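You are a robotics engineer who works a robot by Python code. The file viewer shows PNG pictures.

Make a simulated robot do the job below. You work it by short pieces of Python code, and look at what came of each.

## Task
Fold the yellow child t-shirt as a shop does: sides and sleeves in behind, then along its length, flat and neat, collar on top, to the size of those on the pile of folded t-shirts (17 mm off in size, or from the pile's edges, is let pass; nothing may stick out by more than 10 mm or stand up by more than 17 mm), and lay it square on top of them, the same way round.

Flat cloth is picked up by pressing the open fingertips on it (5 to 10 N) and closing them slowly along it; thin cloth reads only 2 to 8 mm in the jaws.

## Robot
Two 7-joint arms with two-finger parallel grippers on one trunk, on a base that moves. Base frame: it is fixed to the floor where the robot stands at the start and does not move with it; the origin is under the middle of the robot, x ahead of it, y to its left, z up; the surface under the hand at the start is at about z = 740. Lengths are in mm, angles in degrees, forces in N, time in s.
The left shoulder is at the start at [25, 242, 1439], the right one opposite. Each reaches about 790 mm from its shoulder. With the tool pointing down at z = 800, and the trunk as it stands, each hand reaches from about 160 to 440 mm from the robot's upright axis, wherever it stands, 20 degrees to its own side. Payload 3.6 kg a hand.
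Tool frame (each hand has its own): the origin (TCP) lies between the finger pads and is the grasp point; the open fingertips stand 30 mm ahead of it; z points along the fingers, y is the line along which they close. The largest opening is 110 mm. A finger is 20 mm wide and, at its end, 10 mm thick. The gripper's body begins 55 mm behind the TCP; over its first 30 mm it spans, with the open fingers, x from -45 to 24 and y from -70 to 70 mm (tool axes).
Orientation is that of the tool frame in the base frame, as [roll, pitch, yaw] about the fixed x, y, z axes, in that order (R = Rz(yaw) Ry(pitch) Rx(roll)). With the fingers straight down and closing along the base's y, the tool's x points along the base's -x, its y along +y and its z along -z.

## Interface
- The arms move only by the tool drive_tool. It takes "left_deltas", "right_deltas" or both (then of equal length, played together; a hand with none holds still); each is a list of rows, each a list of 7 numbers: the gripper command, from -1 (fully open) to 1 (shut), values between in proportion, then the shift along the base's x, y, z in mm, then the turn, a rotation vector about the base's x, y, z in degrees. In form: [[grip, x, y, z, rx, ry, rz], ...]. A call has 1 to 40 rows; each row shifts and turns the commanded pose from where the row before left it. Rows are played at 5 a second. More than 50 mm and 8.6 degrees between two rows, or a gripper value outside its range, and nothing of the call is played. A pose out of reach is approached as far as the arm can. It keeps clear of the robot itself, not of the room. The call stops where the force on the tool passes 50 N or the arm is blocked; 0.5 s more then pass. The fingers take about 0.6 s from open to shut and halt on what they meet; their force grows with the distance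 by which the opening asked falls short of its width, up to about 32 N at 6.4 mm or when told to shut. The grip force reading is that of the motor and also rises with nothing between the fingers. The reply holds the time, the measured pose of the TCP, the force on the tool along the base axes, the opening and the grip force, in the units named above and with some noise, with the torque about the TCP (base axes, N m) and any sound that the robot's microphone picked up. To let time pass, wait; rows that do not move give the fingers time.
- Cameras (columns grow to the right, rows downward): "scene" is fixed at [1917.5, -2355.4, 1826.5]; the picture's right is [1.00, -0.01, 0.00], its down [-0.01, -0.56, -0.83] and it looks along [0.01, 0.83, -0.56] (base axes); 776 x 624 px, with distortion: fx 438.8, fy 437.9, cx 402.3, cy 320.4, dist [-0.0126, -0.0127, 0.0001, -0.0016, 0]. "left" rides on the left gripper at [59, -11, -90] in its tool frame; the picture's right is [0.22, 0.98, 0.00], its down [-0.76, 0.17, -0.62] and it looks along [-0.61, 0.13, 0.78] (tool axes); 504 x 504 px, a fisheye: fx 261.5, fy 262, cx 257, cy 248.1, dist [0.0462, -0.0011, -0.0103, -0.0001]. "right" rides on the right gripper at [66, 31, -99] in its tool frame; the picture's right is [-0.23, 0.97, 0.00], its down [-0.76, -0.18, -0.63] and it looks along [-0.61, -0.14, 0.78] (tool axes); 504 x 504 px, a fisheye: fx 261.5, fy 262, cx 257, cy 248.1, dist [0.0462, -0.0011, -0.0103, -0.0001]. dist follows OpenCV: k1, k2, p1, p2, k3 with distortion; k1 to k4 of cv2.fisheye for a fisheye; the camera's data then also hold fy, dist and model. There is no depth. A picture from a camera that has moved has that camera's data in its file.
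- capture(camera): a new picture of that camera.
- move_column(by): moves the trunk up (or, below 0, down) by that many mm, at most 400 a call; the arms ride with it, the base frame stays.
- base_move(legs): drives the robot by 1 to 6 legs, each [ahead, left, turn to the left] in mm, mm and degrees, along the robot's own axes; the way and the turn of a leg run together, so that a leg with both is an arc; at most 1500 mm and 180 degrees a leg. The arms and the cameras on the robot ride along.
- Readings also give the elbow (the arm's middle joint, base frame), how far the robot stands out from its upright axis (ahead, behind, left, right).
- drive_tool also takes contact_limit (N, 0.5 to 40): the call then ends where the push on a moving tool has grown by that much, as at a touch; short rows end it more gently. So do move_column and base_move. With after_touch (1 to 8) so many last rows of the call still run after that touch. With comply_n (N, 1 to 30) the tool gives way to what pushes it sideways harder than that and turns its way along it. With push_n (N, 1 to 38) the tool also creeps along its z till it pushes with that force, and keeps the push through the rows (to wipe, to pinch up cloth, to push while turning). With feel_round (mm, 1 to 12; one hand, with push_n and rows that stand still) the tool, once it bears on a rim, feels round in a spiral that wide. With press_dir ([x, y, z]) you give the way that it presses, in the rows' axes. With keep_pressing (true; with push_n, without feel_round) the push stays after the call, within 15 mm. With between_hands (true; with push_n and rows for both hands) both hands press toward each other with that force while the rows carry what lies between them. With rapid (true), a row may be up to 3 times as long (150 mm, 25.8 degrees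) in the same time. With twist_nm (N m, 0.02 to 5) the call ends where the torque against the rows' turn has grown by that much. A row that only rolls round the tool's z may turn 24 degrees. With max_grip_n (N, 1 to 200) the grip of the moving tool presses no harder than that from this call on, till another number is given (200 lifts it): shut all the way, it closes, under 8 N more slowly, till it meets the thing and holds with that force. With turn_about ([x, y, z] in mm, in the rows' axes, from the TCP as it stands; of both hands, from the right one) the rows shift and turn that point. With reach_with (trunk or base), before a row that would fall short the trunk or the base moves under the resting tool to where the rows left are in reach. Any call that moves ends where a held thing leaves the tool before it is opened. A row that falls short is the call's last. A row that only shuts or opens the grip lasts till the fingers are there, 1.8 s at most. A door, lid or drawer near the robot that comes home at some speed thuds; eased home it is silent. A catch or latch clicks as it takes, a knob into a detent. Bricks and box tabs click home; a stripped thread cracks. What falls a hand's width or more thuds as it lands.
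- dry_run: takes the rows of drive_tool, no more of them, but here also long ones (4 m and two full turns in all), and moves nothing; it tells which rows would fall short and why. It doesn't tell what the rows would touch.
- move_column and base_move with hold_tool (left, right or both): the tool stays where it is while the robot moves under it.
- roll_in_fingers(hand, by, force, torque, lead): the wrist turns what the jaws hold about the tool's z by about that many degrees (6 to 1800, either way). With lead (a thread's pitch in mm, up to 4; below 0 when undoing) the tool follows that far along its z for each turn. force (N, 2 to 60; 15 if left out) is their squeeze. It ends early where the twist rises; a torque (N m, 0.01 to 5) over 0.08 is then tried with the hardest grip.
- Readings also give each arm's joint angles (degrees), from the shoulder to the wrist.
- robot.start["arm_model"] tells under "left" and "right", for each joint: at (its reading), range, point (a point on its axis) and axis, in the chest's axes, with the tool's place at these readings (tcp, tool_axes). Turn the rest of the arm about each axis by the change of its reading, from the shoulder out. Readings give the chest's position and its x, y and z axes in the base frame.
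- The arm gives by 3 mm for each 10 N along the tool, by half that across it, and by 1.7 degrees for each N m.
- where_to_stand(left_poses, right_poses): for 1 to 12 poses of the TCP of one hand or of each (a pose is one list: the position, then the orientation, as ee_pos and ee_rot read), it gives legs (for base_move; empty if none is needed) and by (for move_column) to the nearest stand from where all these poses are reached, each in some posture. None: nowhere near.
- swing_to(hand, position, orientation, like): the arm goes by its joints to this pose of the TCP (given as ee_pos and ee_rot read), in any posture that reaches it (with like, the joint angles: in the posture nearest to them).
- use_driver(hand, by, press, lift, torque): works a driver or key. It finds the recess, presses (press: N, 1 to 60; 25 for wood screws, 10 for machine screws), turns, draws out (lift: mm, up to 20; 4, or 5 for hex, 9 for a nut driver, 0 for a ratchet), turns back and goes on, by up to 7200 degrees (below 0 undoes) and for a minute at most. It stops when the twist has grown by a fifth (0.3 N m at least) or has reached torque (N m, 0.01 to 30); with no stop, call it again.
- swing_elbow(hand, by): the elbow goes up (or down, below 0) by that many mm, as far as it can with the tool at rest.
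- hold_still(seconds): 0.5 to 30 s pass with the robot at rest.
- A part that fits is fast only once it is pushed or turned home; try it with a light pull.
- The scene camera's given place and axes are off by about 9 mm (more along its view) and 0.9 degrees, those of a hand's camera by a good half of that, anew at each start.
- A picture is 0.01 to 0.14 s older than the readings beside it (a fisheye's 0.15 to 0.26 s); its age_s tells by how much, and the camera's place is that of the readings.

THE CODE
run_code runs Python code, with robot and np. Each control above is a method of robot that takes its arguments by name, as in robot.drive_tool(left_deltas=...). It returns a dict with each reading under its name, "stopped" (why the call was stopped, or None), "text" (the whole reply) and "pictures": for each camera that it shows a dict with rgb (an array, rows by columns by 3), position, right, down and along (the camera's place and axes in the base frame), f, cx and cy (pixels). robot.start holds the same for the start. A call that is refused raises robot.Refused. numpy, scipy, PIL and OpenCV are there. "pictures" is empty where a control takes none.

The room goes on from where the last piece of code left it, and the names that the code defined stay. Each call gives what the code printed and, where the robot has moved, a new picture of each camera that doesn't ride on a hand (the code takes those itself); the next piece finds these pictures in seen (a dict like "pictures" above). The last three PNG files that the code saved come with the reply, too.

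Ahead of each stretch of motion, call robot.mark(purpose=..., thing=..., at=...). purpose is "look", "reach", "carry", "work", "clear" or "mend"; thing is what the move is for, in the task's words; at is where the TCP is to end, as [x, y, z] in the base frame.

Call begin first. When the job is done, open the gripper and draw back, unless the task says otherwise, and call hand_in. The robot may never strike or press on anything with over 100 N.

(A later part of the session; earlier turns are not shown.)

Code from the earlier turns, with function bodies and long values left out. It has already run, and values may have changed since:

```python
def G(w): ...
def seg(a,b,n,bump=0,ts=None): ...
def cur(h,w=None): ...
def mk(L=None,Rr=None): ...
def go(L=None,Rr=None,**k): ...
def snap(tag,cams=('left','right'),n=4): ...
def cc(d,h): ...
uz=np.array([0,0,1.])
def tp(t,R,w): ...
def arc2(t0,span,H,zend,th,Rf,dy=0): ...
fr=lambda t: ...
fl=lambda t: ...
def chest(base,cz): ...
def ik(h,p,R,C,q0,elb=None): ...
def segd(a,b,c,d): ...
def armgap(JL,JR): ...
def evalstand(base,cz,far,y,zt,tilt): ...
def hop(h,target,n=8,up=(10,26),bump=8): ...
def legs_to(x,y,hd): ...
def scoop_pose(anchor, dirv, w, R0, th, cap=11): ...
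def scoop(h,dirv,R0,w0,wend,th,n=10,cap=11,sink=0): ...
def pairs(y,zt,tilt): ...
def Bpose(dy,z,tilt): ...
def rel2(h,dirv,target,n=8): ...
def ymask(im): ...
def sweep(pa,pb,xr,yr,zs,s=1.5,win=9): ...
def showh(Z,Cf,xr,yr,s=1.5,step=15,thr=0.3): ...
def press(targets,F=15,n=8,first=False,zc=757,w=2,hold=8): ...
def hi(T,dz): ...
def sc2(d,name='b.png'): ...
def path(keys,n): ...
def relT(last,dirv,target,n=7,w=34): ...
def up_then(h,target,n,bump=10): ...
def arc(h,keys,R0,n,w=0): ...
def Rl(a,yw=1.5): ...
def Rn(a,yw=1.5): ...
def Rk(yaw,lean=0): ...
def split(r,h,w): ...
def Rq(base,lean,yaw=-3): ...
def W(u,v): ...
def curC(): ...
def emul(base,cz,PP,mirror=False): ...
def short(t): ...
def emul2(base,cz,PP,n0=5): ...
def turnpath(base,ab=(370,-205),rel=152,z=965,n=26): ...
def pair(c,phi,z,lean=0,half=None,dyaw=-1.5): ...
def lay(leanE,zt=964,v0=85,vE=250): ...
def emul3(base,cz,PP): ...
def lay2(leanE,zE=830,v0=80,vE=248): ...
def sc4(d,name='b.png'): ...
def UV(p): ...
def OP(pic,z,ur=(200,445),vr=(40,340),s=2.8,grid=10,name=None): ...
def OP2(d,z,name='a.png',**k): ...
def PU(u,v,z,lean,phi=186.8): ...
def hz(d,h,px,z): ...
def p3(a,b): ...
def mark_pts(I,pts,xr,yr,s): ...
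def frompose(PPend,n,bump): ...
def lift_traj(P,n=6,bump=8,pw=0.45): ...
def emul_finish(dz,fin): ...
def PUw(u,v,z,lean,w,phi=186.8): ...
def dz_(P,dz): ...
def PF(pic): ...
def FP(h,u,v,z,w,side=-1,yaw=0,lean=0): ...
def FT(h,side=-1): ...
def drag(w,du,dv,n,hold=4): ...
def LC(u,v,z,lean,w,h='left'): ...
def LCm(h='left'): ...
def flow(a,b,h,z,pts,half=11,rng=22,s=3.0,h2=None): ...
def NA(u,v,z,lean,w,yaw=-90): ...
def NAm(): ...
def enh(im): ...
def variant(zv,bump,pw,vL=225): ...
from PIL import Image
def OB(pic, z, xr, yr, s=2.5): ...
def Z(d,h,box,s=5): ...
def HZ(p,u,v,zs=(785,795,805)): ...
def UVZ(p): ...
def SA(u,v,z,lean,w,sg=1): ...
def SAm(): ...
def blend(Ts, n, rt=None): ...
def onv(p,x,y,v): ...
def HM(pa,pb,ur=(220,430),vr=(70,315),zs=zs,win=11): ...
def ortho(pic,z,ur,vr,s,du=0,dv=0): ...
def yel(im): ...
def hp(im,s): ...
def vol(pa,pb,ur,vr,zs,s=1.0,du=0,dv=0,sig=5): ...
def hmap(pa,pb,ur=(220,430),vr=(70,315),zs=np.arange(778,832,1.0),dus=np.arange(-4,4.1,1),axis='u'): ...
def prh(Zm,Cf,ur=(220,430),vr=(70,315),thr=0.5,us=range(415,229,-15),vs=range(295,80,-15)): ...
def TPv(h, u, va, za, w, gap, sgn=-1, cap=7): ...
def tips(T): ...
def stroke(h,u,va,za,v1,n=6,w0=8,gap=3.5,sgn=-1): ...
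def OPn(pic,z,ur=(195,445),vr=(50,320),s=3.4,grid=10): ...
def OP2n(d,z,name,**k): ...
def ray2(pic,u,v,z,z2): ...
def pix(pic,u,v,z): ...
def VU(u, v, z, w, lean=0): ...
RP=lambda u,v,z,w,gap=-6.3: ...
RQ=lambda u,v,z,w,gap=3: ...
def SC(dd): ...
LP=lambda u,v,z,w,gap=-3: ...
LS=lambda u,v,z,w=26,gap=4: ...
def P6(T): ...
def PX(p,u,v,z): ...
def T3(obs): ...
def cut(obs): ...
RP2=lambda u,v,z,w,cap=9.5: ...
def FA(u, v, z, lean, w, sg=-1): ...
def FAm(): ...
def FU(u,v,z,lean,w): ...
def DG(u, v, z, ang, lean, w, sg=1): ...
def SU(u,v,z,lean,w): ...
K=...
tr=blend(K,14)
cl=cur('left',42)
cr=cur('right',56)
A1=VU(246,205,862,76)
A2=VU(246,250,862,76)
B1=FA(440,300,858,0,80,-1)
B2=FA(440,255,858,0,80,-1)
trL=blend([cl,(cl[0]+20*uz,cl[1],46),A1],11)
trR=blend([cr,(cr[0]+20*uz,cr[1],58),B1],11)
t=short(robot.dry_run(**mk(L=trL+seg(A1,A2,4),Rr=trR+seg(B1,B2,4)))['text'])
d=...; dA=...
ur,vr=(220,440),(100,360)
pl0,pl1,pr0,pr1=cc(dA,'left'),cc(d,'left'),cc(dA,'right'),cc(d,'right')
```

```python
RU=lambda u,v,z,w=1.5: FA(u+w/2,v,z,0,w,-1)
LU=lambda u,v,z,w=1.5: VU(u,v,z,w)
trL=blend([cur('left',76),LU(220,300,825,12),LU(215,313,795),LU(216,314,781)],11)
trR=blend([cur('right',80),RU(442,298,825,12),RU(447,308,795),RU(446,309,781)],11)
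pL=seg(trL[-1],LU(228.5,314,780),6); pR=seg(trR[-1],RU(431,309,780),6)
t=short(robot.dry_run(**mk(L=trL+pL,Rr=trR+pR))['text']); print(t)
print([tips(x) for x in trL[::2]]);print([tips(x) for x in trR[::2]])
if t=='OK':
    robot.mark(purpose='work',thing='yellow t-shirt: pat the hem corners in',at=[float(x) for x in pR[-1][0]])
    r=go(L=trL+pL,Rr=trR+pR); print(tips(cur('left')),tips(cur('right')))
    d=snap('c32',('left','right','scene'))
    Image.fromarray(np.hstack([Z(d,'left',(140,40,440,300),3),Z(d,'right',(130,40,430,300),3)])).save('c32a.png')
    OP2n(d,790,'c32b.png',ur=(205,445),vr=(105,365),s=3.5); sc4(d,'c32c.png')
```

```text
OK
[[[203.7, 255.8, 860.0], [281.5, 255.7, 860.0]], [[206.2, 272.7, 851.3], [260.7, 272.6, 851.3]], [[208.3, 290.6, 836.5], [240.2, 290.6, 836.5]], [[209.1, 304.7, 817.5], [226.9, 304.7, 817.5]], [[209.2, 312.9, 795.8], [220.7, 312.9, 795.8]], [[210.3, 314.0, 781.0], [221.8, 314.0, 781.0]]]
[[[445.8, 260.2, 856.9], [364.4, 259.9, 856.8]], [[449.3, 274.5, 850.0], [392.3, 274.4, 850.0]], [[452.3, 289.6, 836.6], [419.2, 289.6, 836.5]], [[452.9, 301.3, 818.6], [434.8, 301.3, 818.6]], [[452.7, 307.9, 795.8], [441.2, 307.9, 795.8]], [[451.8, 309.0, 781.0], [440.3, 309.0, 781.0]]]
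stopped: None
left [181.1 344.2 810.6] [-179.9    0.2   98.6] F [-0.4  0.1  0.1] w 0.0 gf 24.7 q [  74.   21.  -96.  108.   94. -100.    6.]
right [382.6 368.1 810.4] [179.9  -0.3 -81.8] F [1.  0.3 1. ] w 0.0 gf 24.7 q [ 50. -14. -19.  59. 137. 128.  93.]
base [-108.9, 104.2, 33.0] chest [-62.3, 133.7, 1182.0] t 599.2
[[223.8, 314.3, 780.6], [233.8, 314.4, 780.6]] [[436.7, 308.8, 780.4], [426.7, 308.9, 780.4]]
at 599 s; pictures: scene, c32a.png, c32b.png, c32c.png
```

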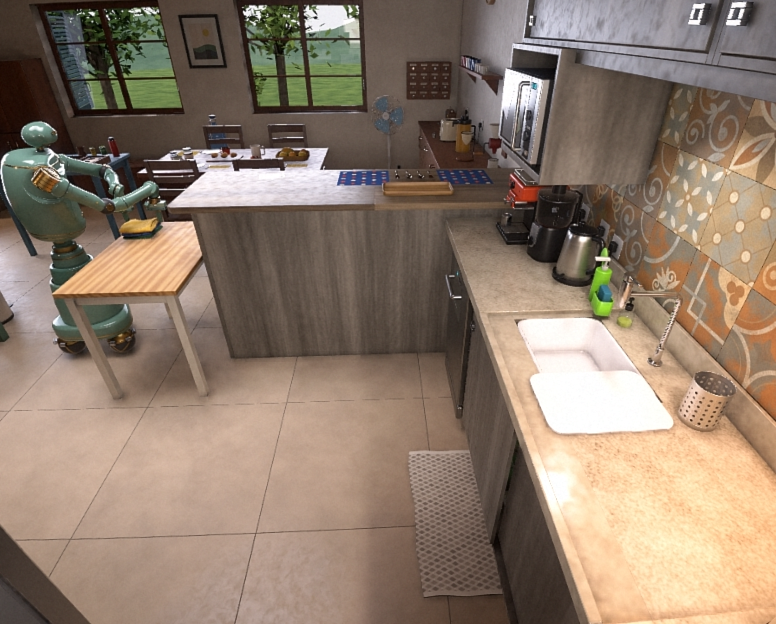

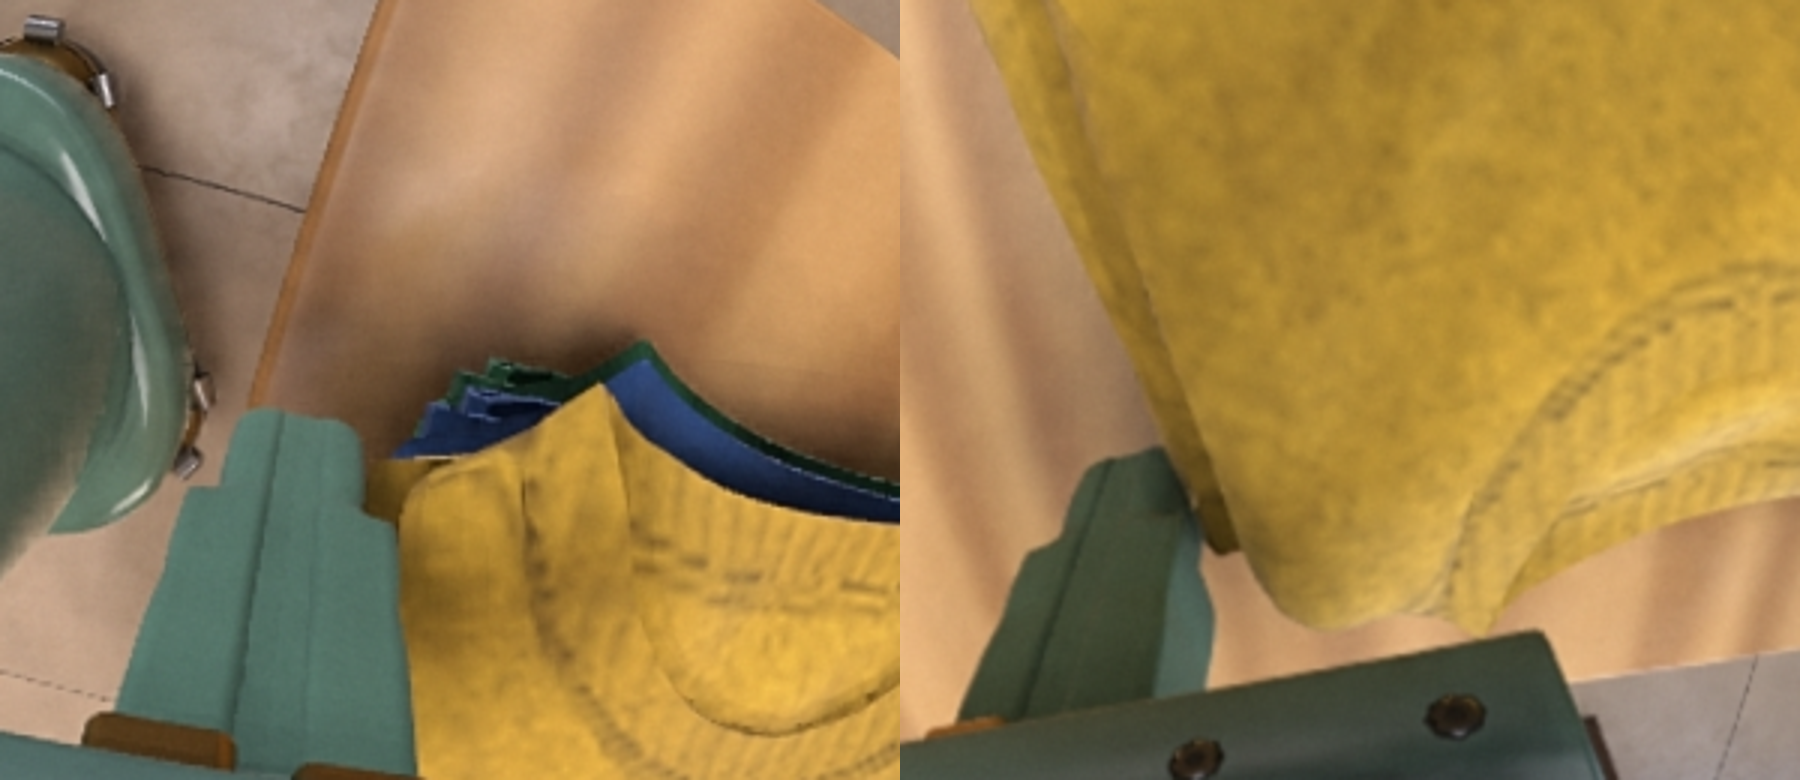

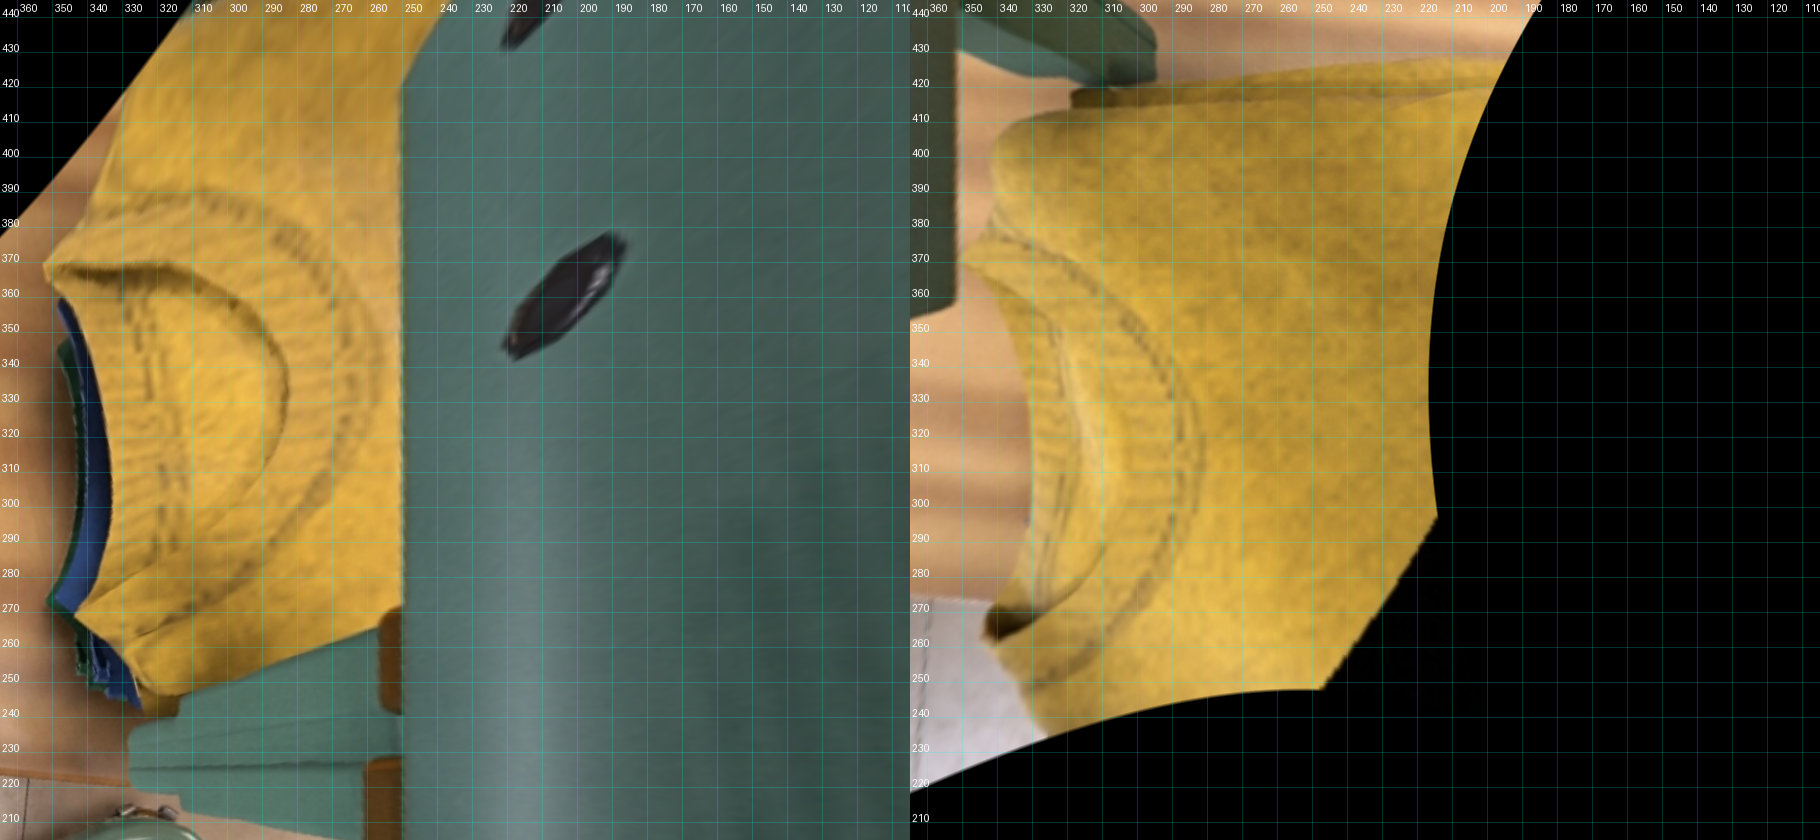

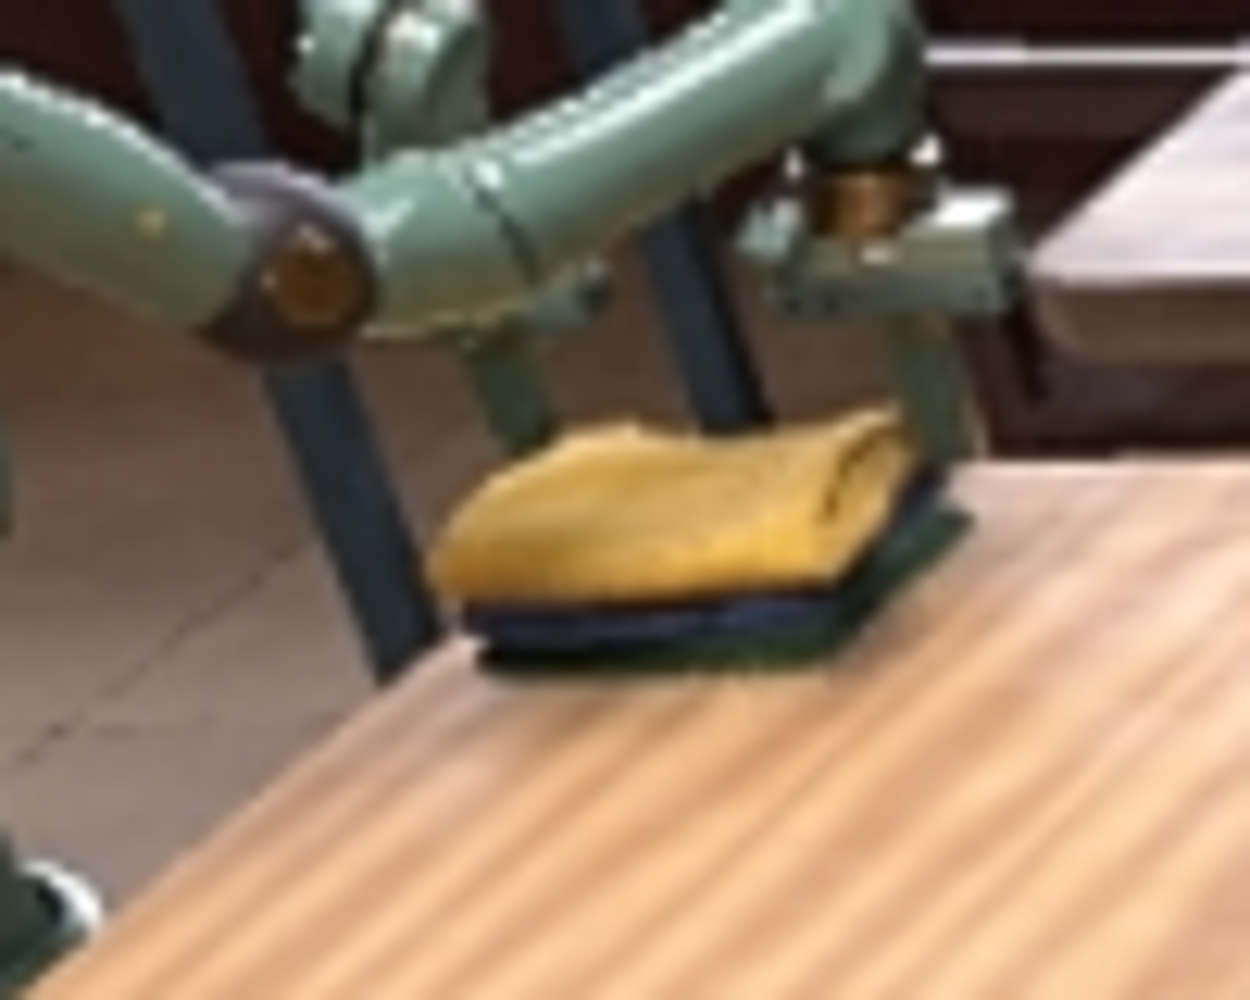

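```python
w0=1.5
trL=blend([cur('left',w0),LU(218,304,781),LU(215,260,781),LU(218,222,781),LU(227,215,780)],13)
trR=blend([cur('right',w0),RU(443,300,781),RU(447,258,781),RU(443,221,781),RU(431,215,780)],13)
t=short(robot.dry_run(**mk(L=trL,Rr=trR))['text']); print(t)
if t=='OK':
    robot.mark(purpose='work',thing='yellow t-shirt: pat the sides in',at=[float(x) for x in trR[-1][0]])
    r=go(L=trL,Rr=trR); print(tips(cur('left')),tips(cur('right')))
    d=snap('c33',('left','right','scene'))
    Image.fromarray(np.hstack([Z(d,'left',(140,0,440,300),3),Z(d,'right',(100,0,400,300),3)])).save('c33a.png')
    OP2n(d,790,'c33b.png',ur=(205,445),vr=(105,365),s=3.5); sc4(d,'c33c.png')
```

```text
OK
stopped: None
left [194.  244.9 809.5] [-179.9   -0.1   98.3] F [-0.1  0.   0. ] w 0.0 gf 24.4 q [  73.    5.  -99.  102.   95. -103.   18.]
right [395.6 274.6 809.8] [179.9   0.3 -81.9] F [1.4 0.2 0.4] w 0.0 gf 24.8 q [ 40.   2. -24.  83. 139. 143.  84.]
base [-108.9, 104.2, 33.0] chest [-62.2, 133.7, 1181.0] t 602.3
[[222.3, 214.4, 779.5], [232.3, 214.4, 779.5]] [[436.0, 214.8, 779.8], [426.0, 214.8, 779.8]]
at 602 s; pictures: scene, c33a.png, c33b.png, c33c.png
```

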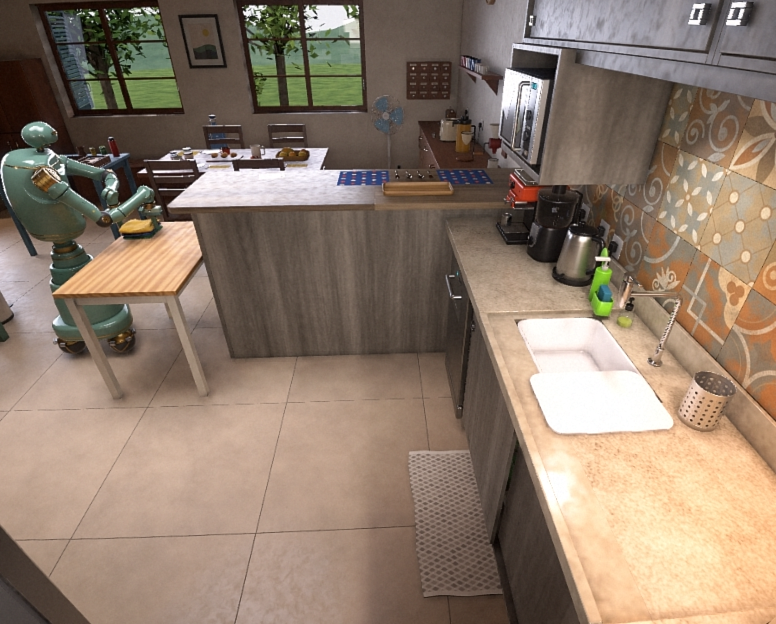

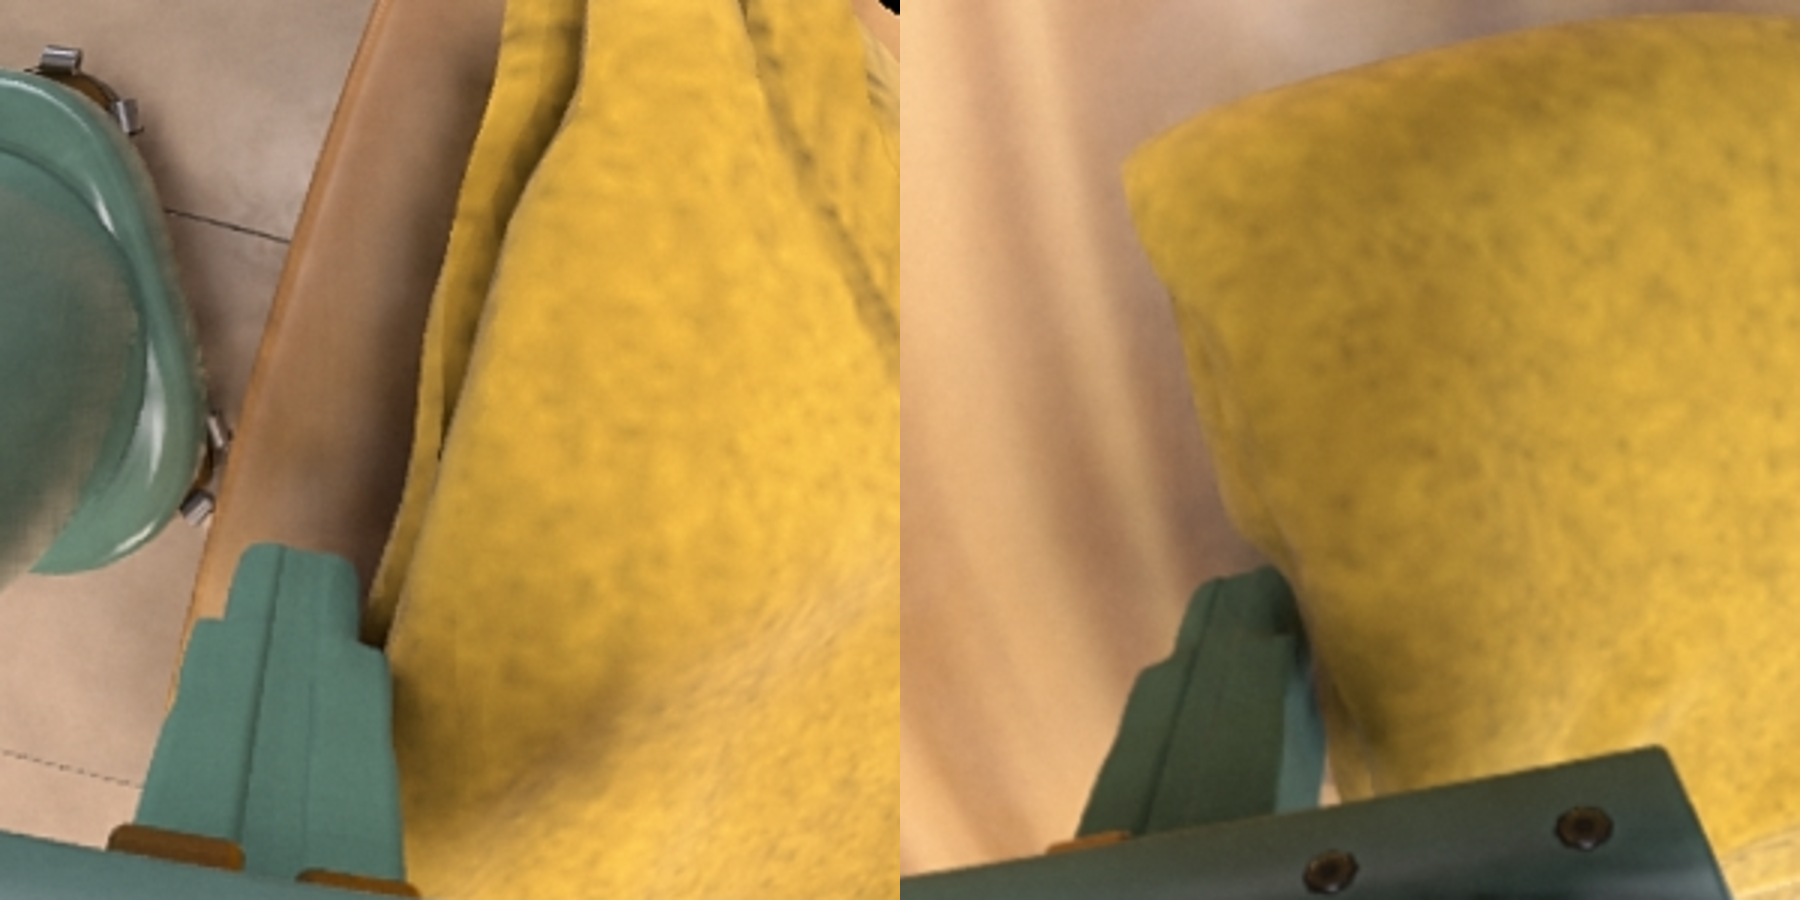

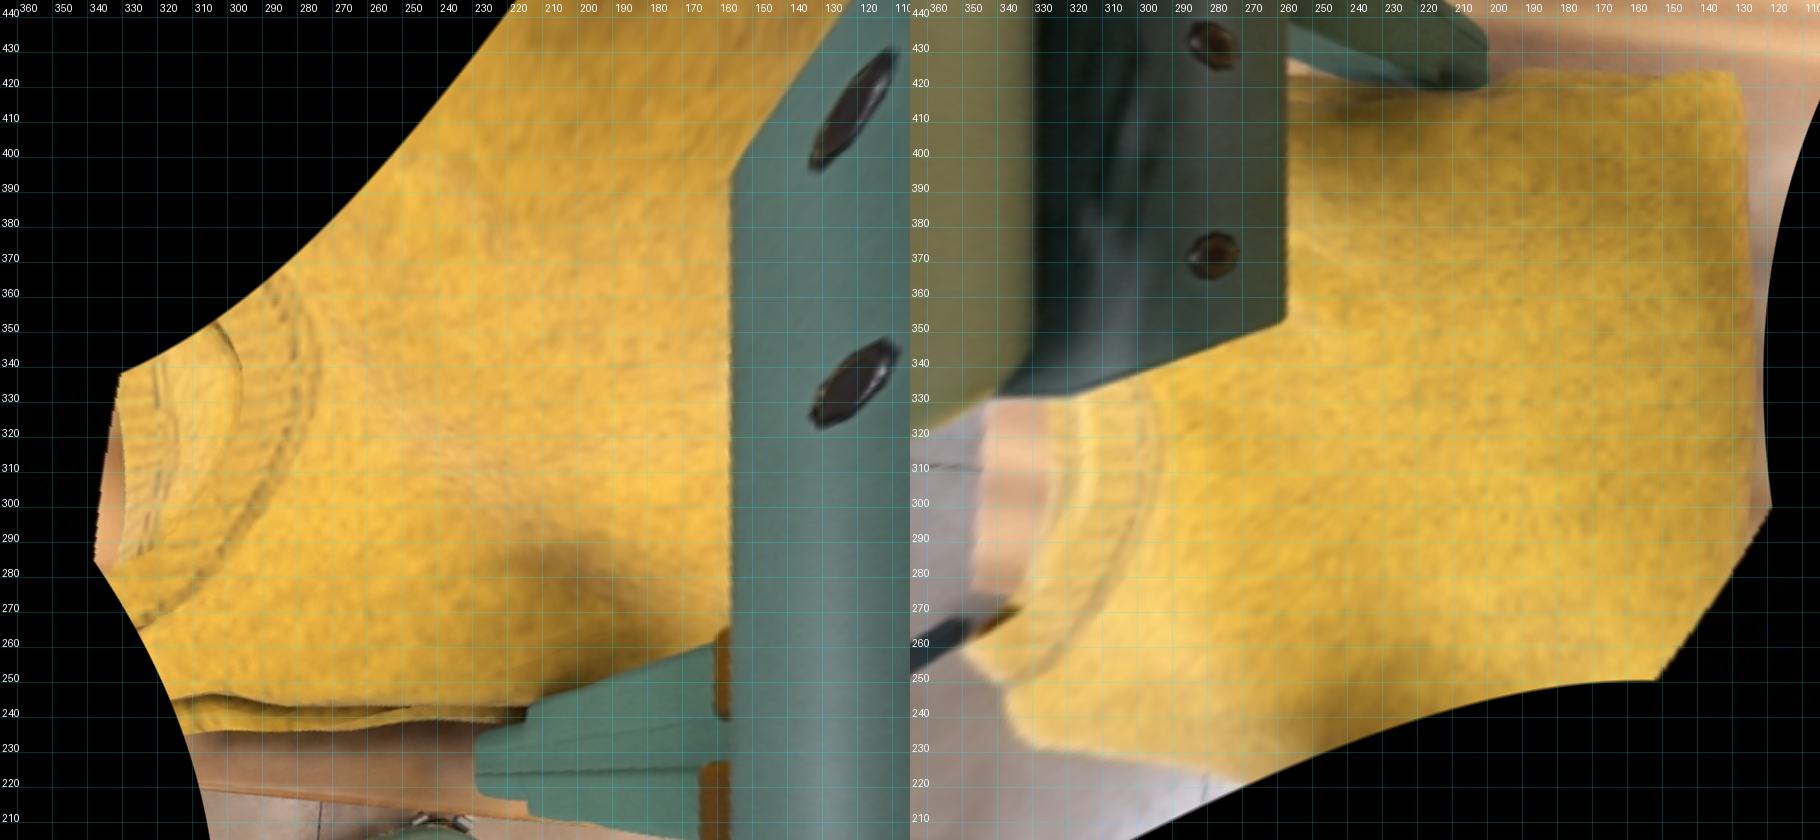

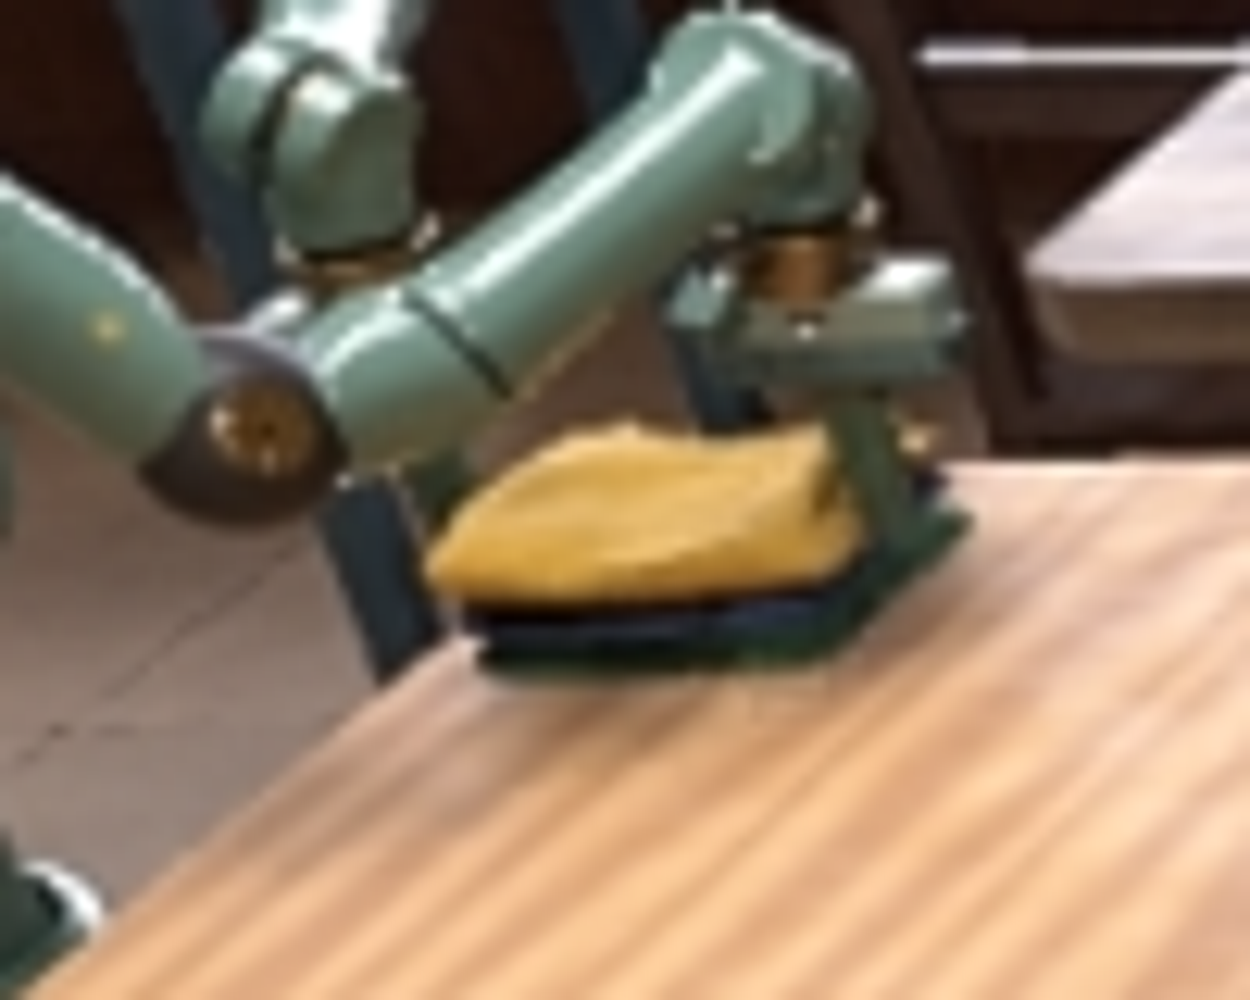

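```python
TL=VU(328,376,790,64,22); TL2=VU(328,373,753,64,22)
trL=blend([cur('left',w0),LU(214,218,790),LU(225,270,840,20),VU(300,362,832,56,15),TL,TL2],22)
TR=RU(455,240,852)
trR=blend([cur('right',w0),RU(445,216,790),TR],9); trR+=[trR[-1]]*(len(trL)-len(trR))
rows=np.array(mk(L=trL)['left_deltas']); print(np.linalg.norm(rows[:,1:4],axis=1).max(),np.linalg.norm(rows[:,4:],axis=1).max())
ex=seg(TL2,VU(328,314,753,64,22),6)
t=short(robot.dry_run(**mk(L=trL+ex,Rr=trR+[trR[-1]]*6))['text']); print(t)
print([np.round(tips(x)).tolist() for x in trL]); print(UVZ(TL2[0]))
```

```text
19.87762185666925 2.0935777530351043
OK
[[[214.0, 216.0, 784.0], [225.0, 216.0, 784.0]], [[208.0, 218.0, 790.0], [220.0, 218.0, 790.0]], [[208.0, 221.0, 798.0], [221.0, 221.0, 798.0]], [[209.0, 228.0, 809.0], [223.0, 228.0, 809.0]], [[209.0, 240.0, 822.0], [228.0, 240.0, 822.0]], [[209.0, 253.0, 833.0], [233.0, 253.0, 833.0]], [[210.0, 267.0, 840.0], [239.0, 267.0, 840.0]], [[212.0, 280.0, 840.0], [245.0, 280.0, 840.0]], [[217.0, 294.0, 840.0], [256.0, 294.0, 840.0]], [[224.0, 308.0, 839.0], [269.0, 308.0, 839.0]], [[234.0, 323.0, 838.0], [284.0, 323.0, 838.0]], [[244.0, 337.0, 837.0], [299.0, 337.0, 837.0]], [[254.0, 349.0, 835.0], [314.0, 349.0, 835.0]], [[263.0, 358.0, 833.0], [327.0, 358.0, 833.0]], [[271.0, 365.0, 830.0], [338.0, 365.0, 830.0]], [[279.0, 371.0, 820.0], [350.0, 371.0, 820.0]], [[287.0, 375.0, 806.0], [360.0, 375.0, 806.0]], [[291.0, 376.0, 793.0], [365.0, 376.0, 793.0]], [[291.0, 376.0, 782.0], [365.0, 376.0, 782.0]], [[291.0, 376.0, 771.0], [365.0, 376.0, 771.0]], [[291.0, 374.0, 761.0], [365.0, 374.0, 761.0]], [[291.0, 373.0, 753.0], [365.0, 373.0, 753.0]]]
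[328.  384.2 780.8]
at 602 s; pictures: scene
```

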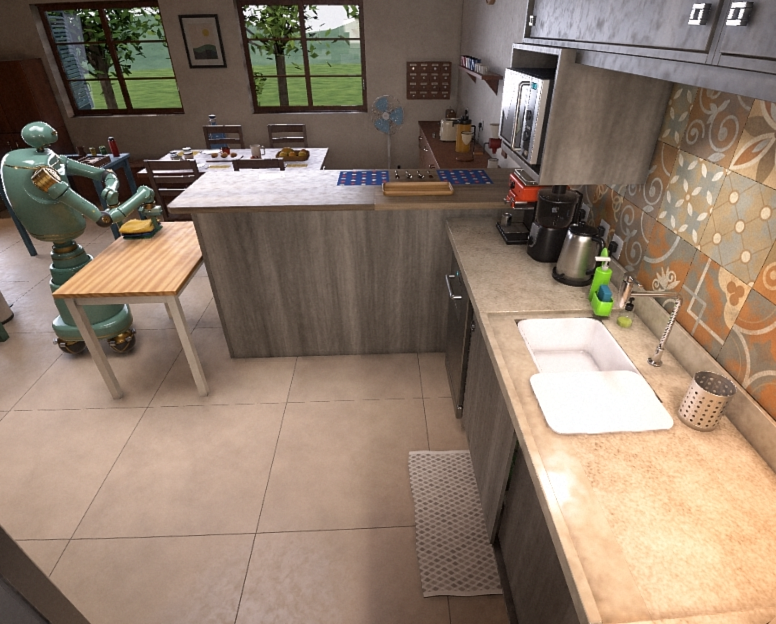

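```python
robot.mark(purpose='mend',thing='pile of folded t-shirts: get behind it to push it back',at=[float(x) for x in TL2[0]])
r=go(L=trL,Rr=trR); print(tips(cur('left')))
d=snap('c34',('left','right','scene'))
Image.fromarray(np.hstack([Z(d,'left',(90,100,420,360),3),Z(d,'right',(170,40,470,300),3)])).save('c34a.png')
OP2n(d,790,'c34b.png',ur=(205,445),vr=(125,385),s=3.5); sc4(d,'c34c.png')
```

```text
stopped: None
left [268.9 428.  781.1] [179.9  22.   98.1] F [ 0.   0.1 -0.1] w 64.4 gf 0.1 q [ 64.  22. -76.  75. 105. -86. -43.]
right [415.4 303.  881.7] [-179.7    0.1  -81.4] F [ 0.6  0.2 -0.1] w 0.0 gf 25.2 q [ 52.   4. -29.  79. 138. 156.  79.]
base [-108.9, 104.2, 33.0] chest [-62.3, 133.7, 1181.2] t 607.1
[[290.7, 373.6, 753.2], [365.1, 373.4, 753.3]]
at 607 s; pictures: scene, c34a.png, c34b.png, c34c.png
```

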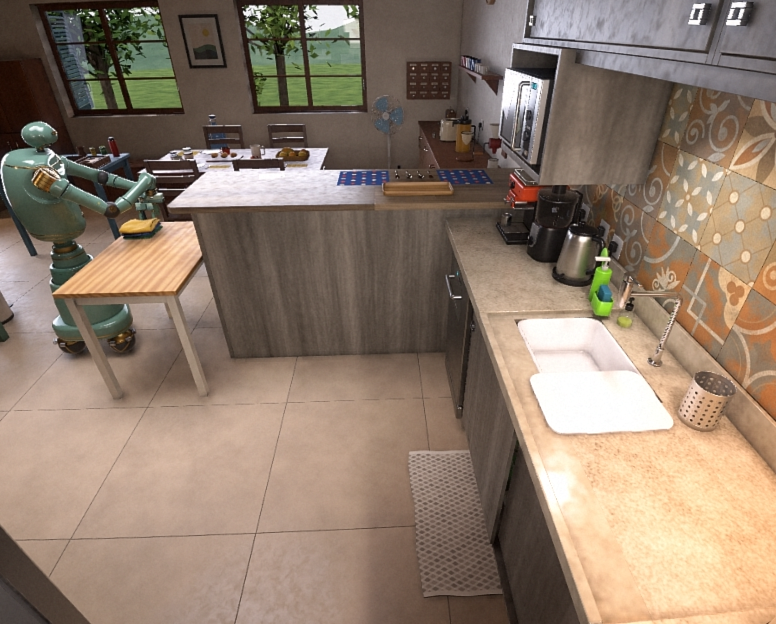

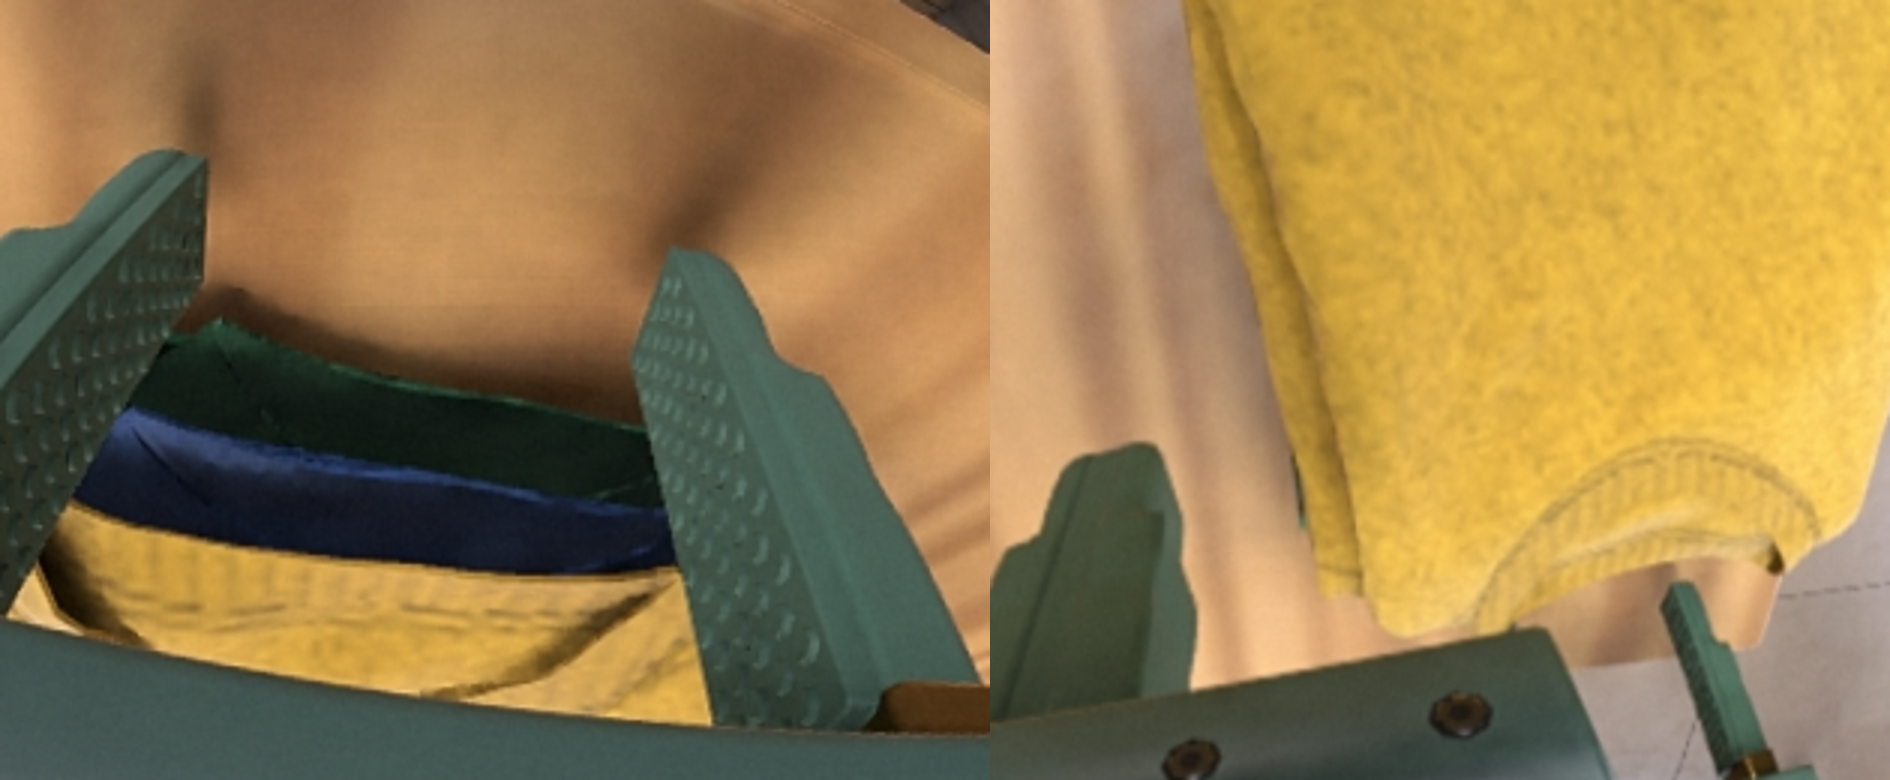

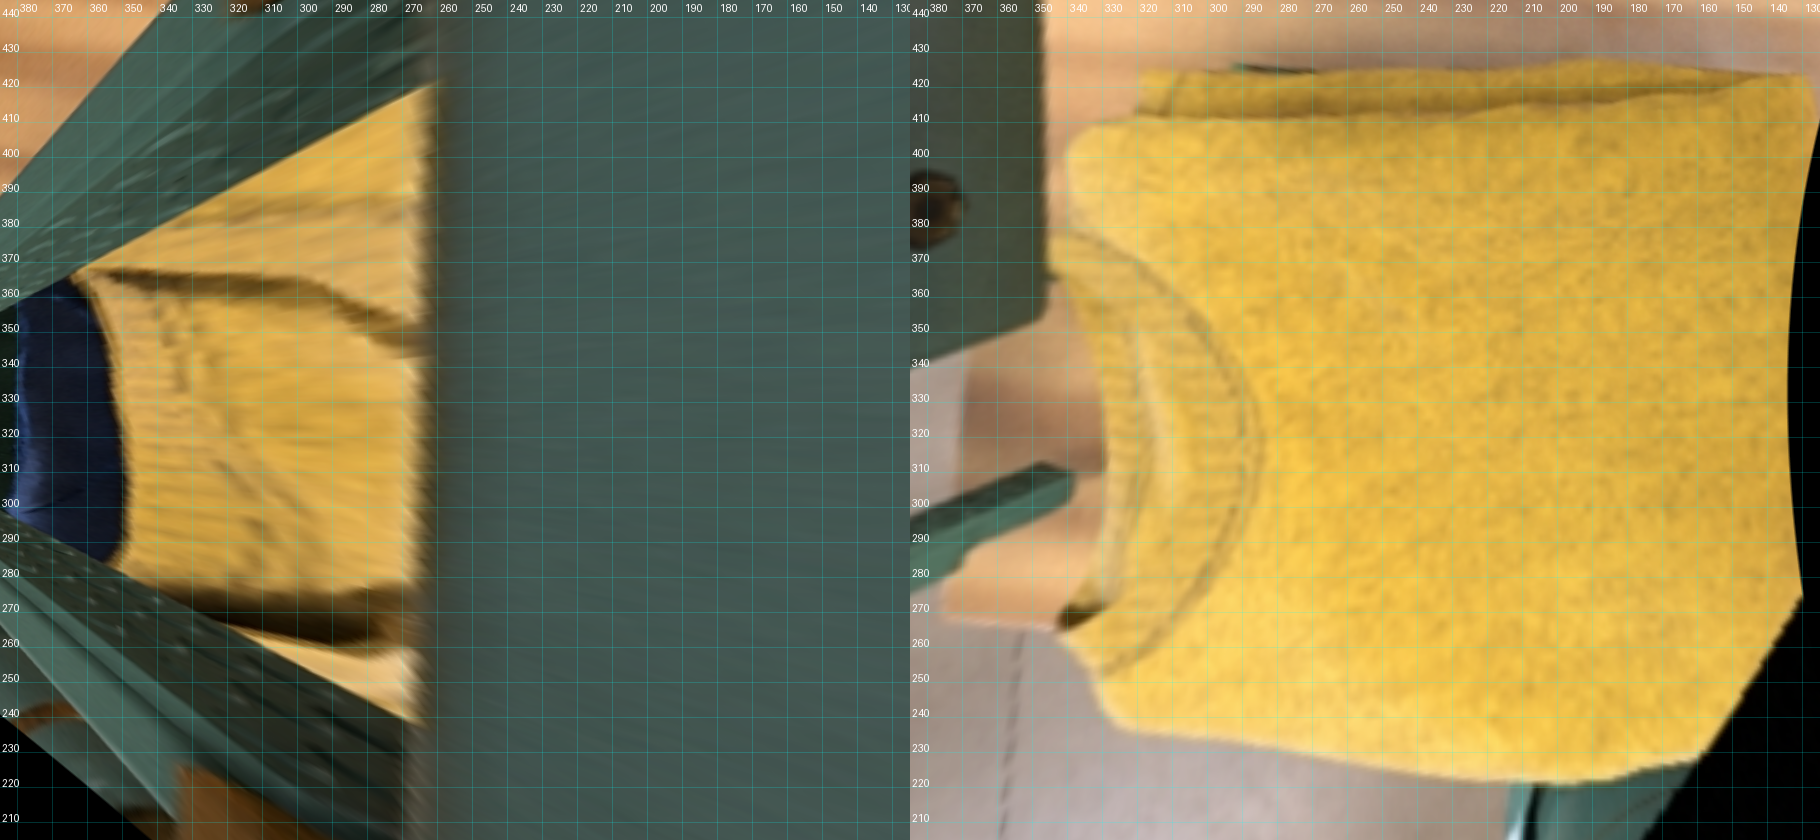

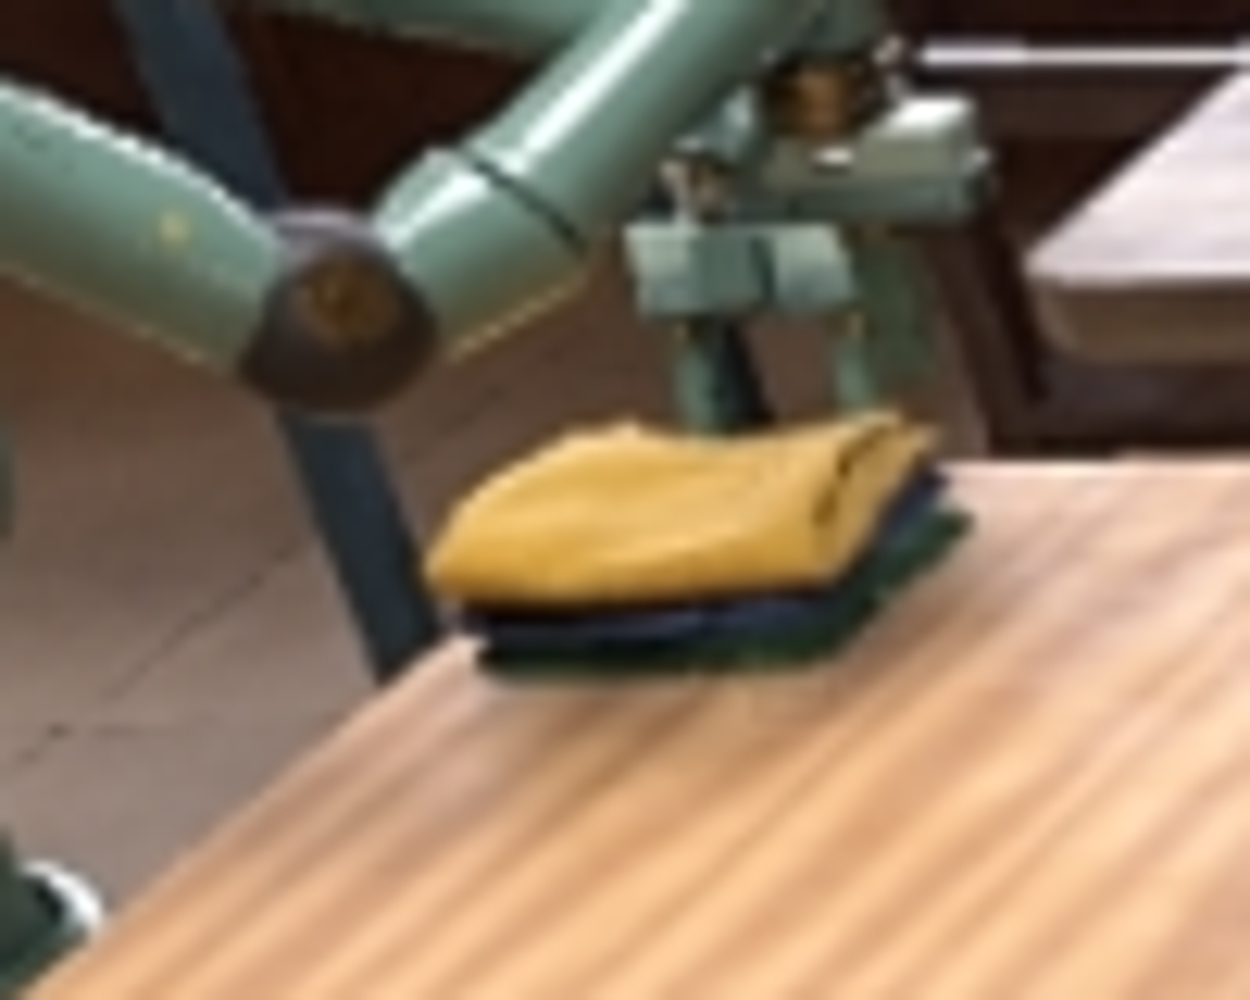

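```python
TE=VU(327,314,753,64,22)
n=20
tr=seg(cur('left',64),TE,n,ts=np.arange(1,n+1)/n)
robot.mark(purpose='mend',thing='pile of folded t-shirts: push it back to its place',at=[float(x) for x in TE[0]])
r=go(L=tr,contact_limit=8); print(tips(cur('left')))
dprev=d
d=snap('c35',('left','right','scene'))
Image.fromarray(np.hstack([Z(d,'left',(90,100,420,360),3),Z(d,'right',(170,0,470,260),3)])).save('c35a.png')
OP2n(d,790,'c35b.png',ur=(205,445),vr=(85,345),s=3.5); sc4(d,'c35c.png')
```

```text
stopped: stopped in row 15 (left hand): the force on the tool changed by as much as was asked; the commanded pose now lies on the row's line, as far along as the tool got
left [274.4 390.2 781.6] [179.9  22.   98.1] F [-0.1  0.2  0. ] w 64.4 gf 0.0 q [ 64.  19. -77.  77. 102. -86. -38.]
right [415.4 302.9 881.8] [-179.7    0.1  -81.4] F [ 0.5  0.1 -0.1] w 0.0 gf 24.7 q [ 52.   4. -29.  79. 138. 156.  79.]
base [-108.9, 104.2, 33.0] chest [-62.4, 133.6, 1181.2] t 610.6
[[290.7, 335.4, 753.7], [365.1, 335.2, 753.8]]
at 611 s; pictures: scene, c35a.png, c35b.png, c35c.png
```

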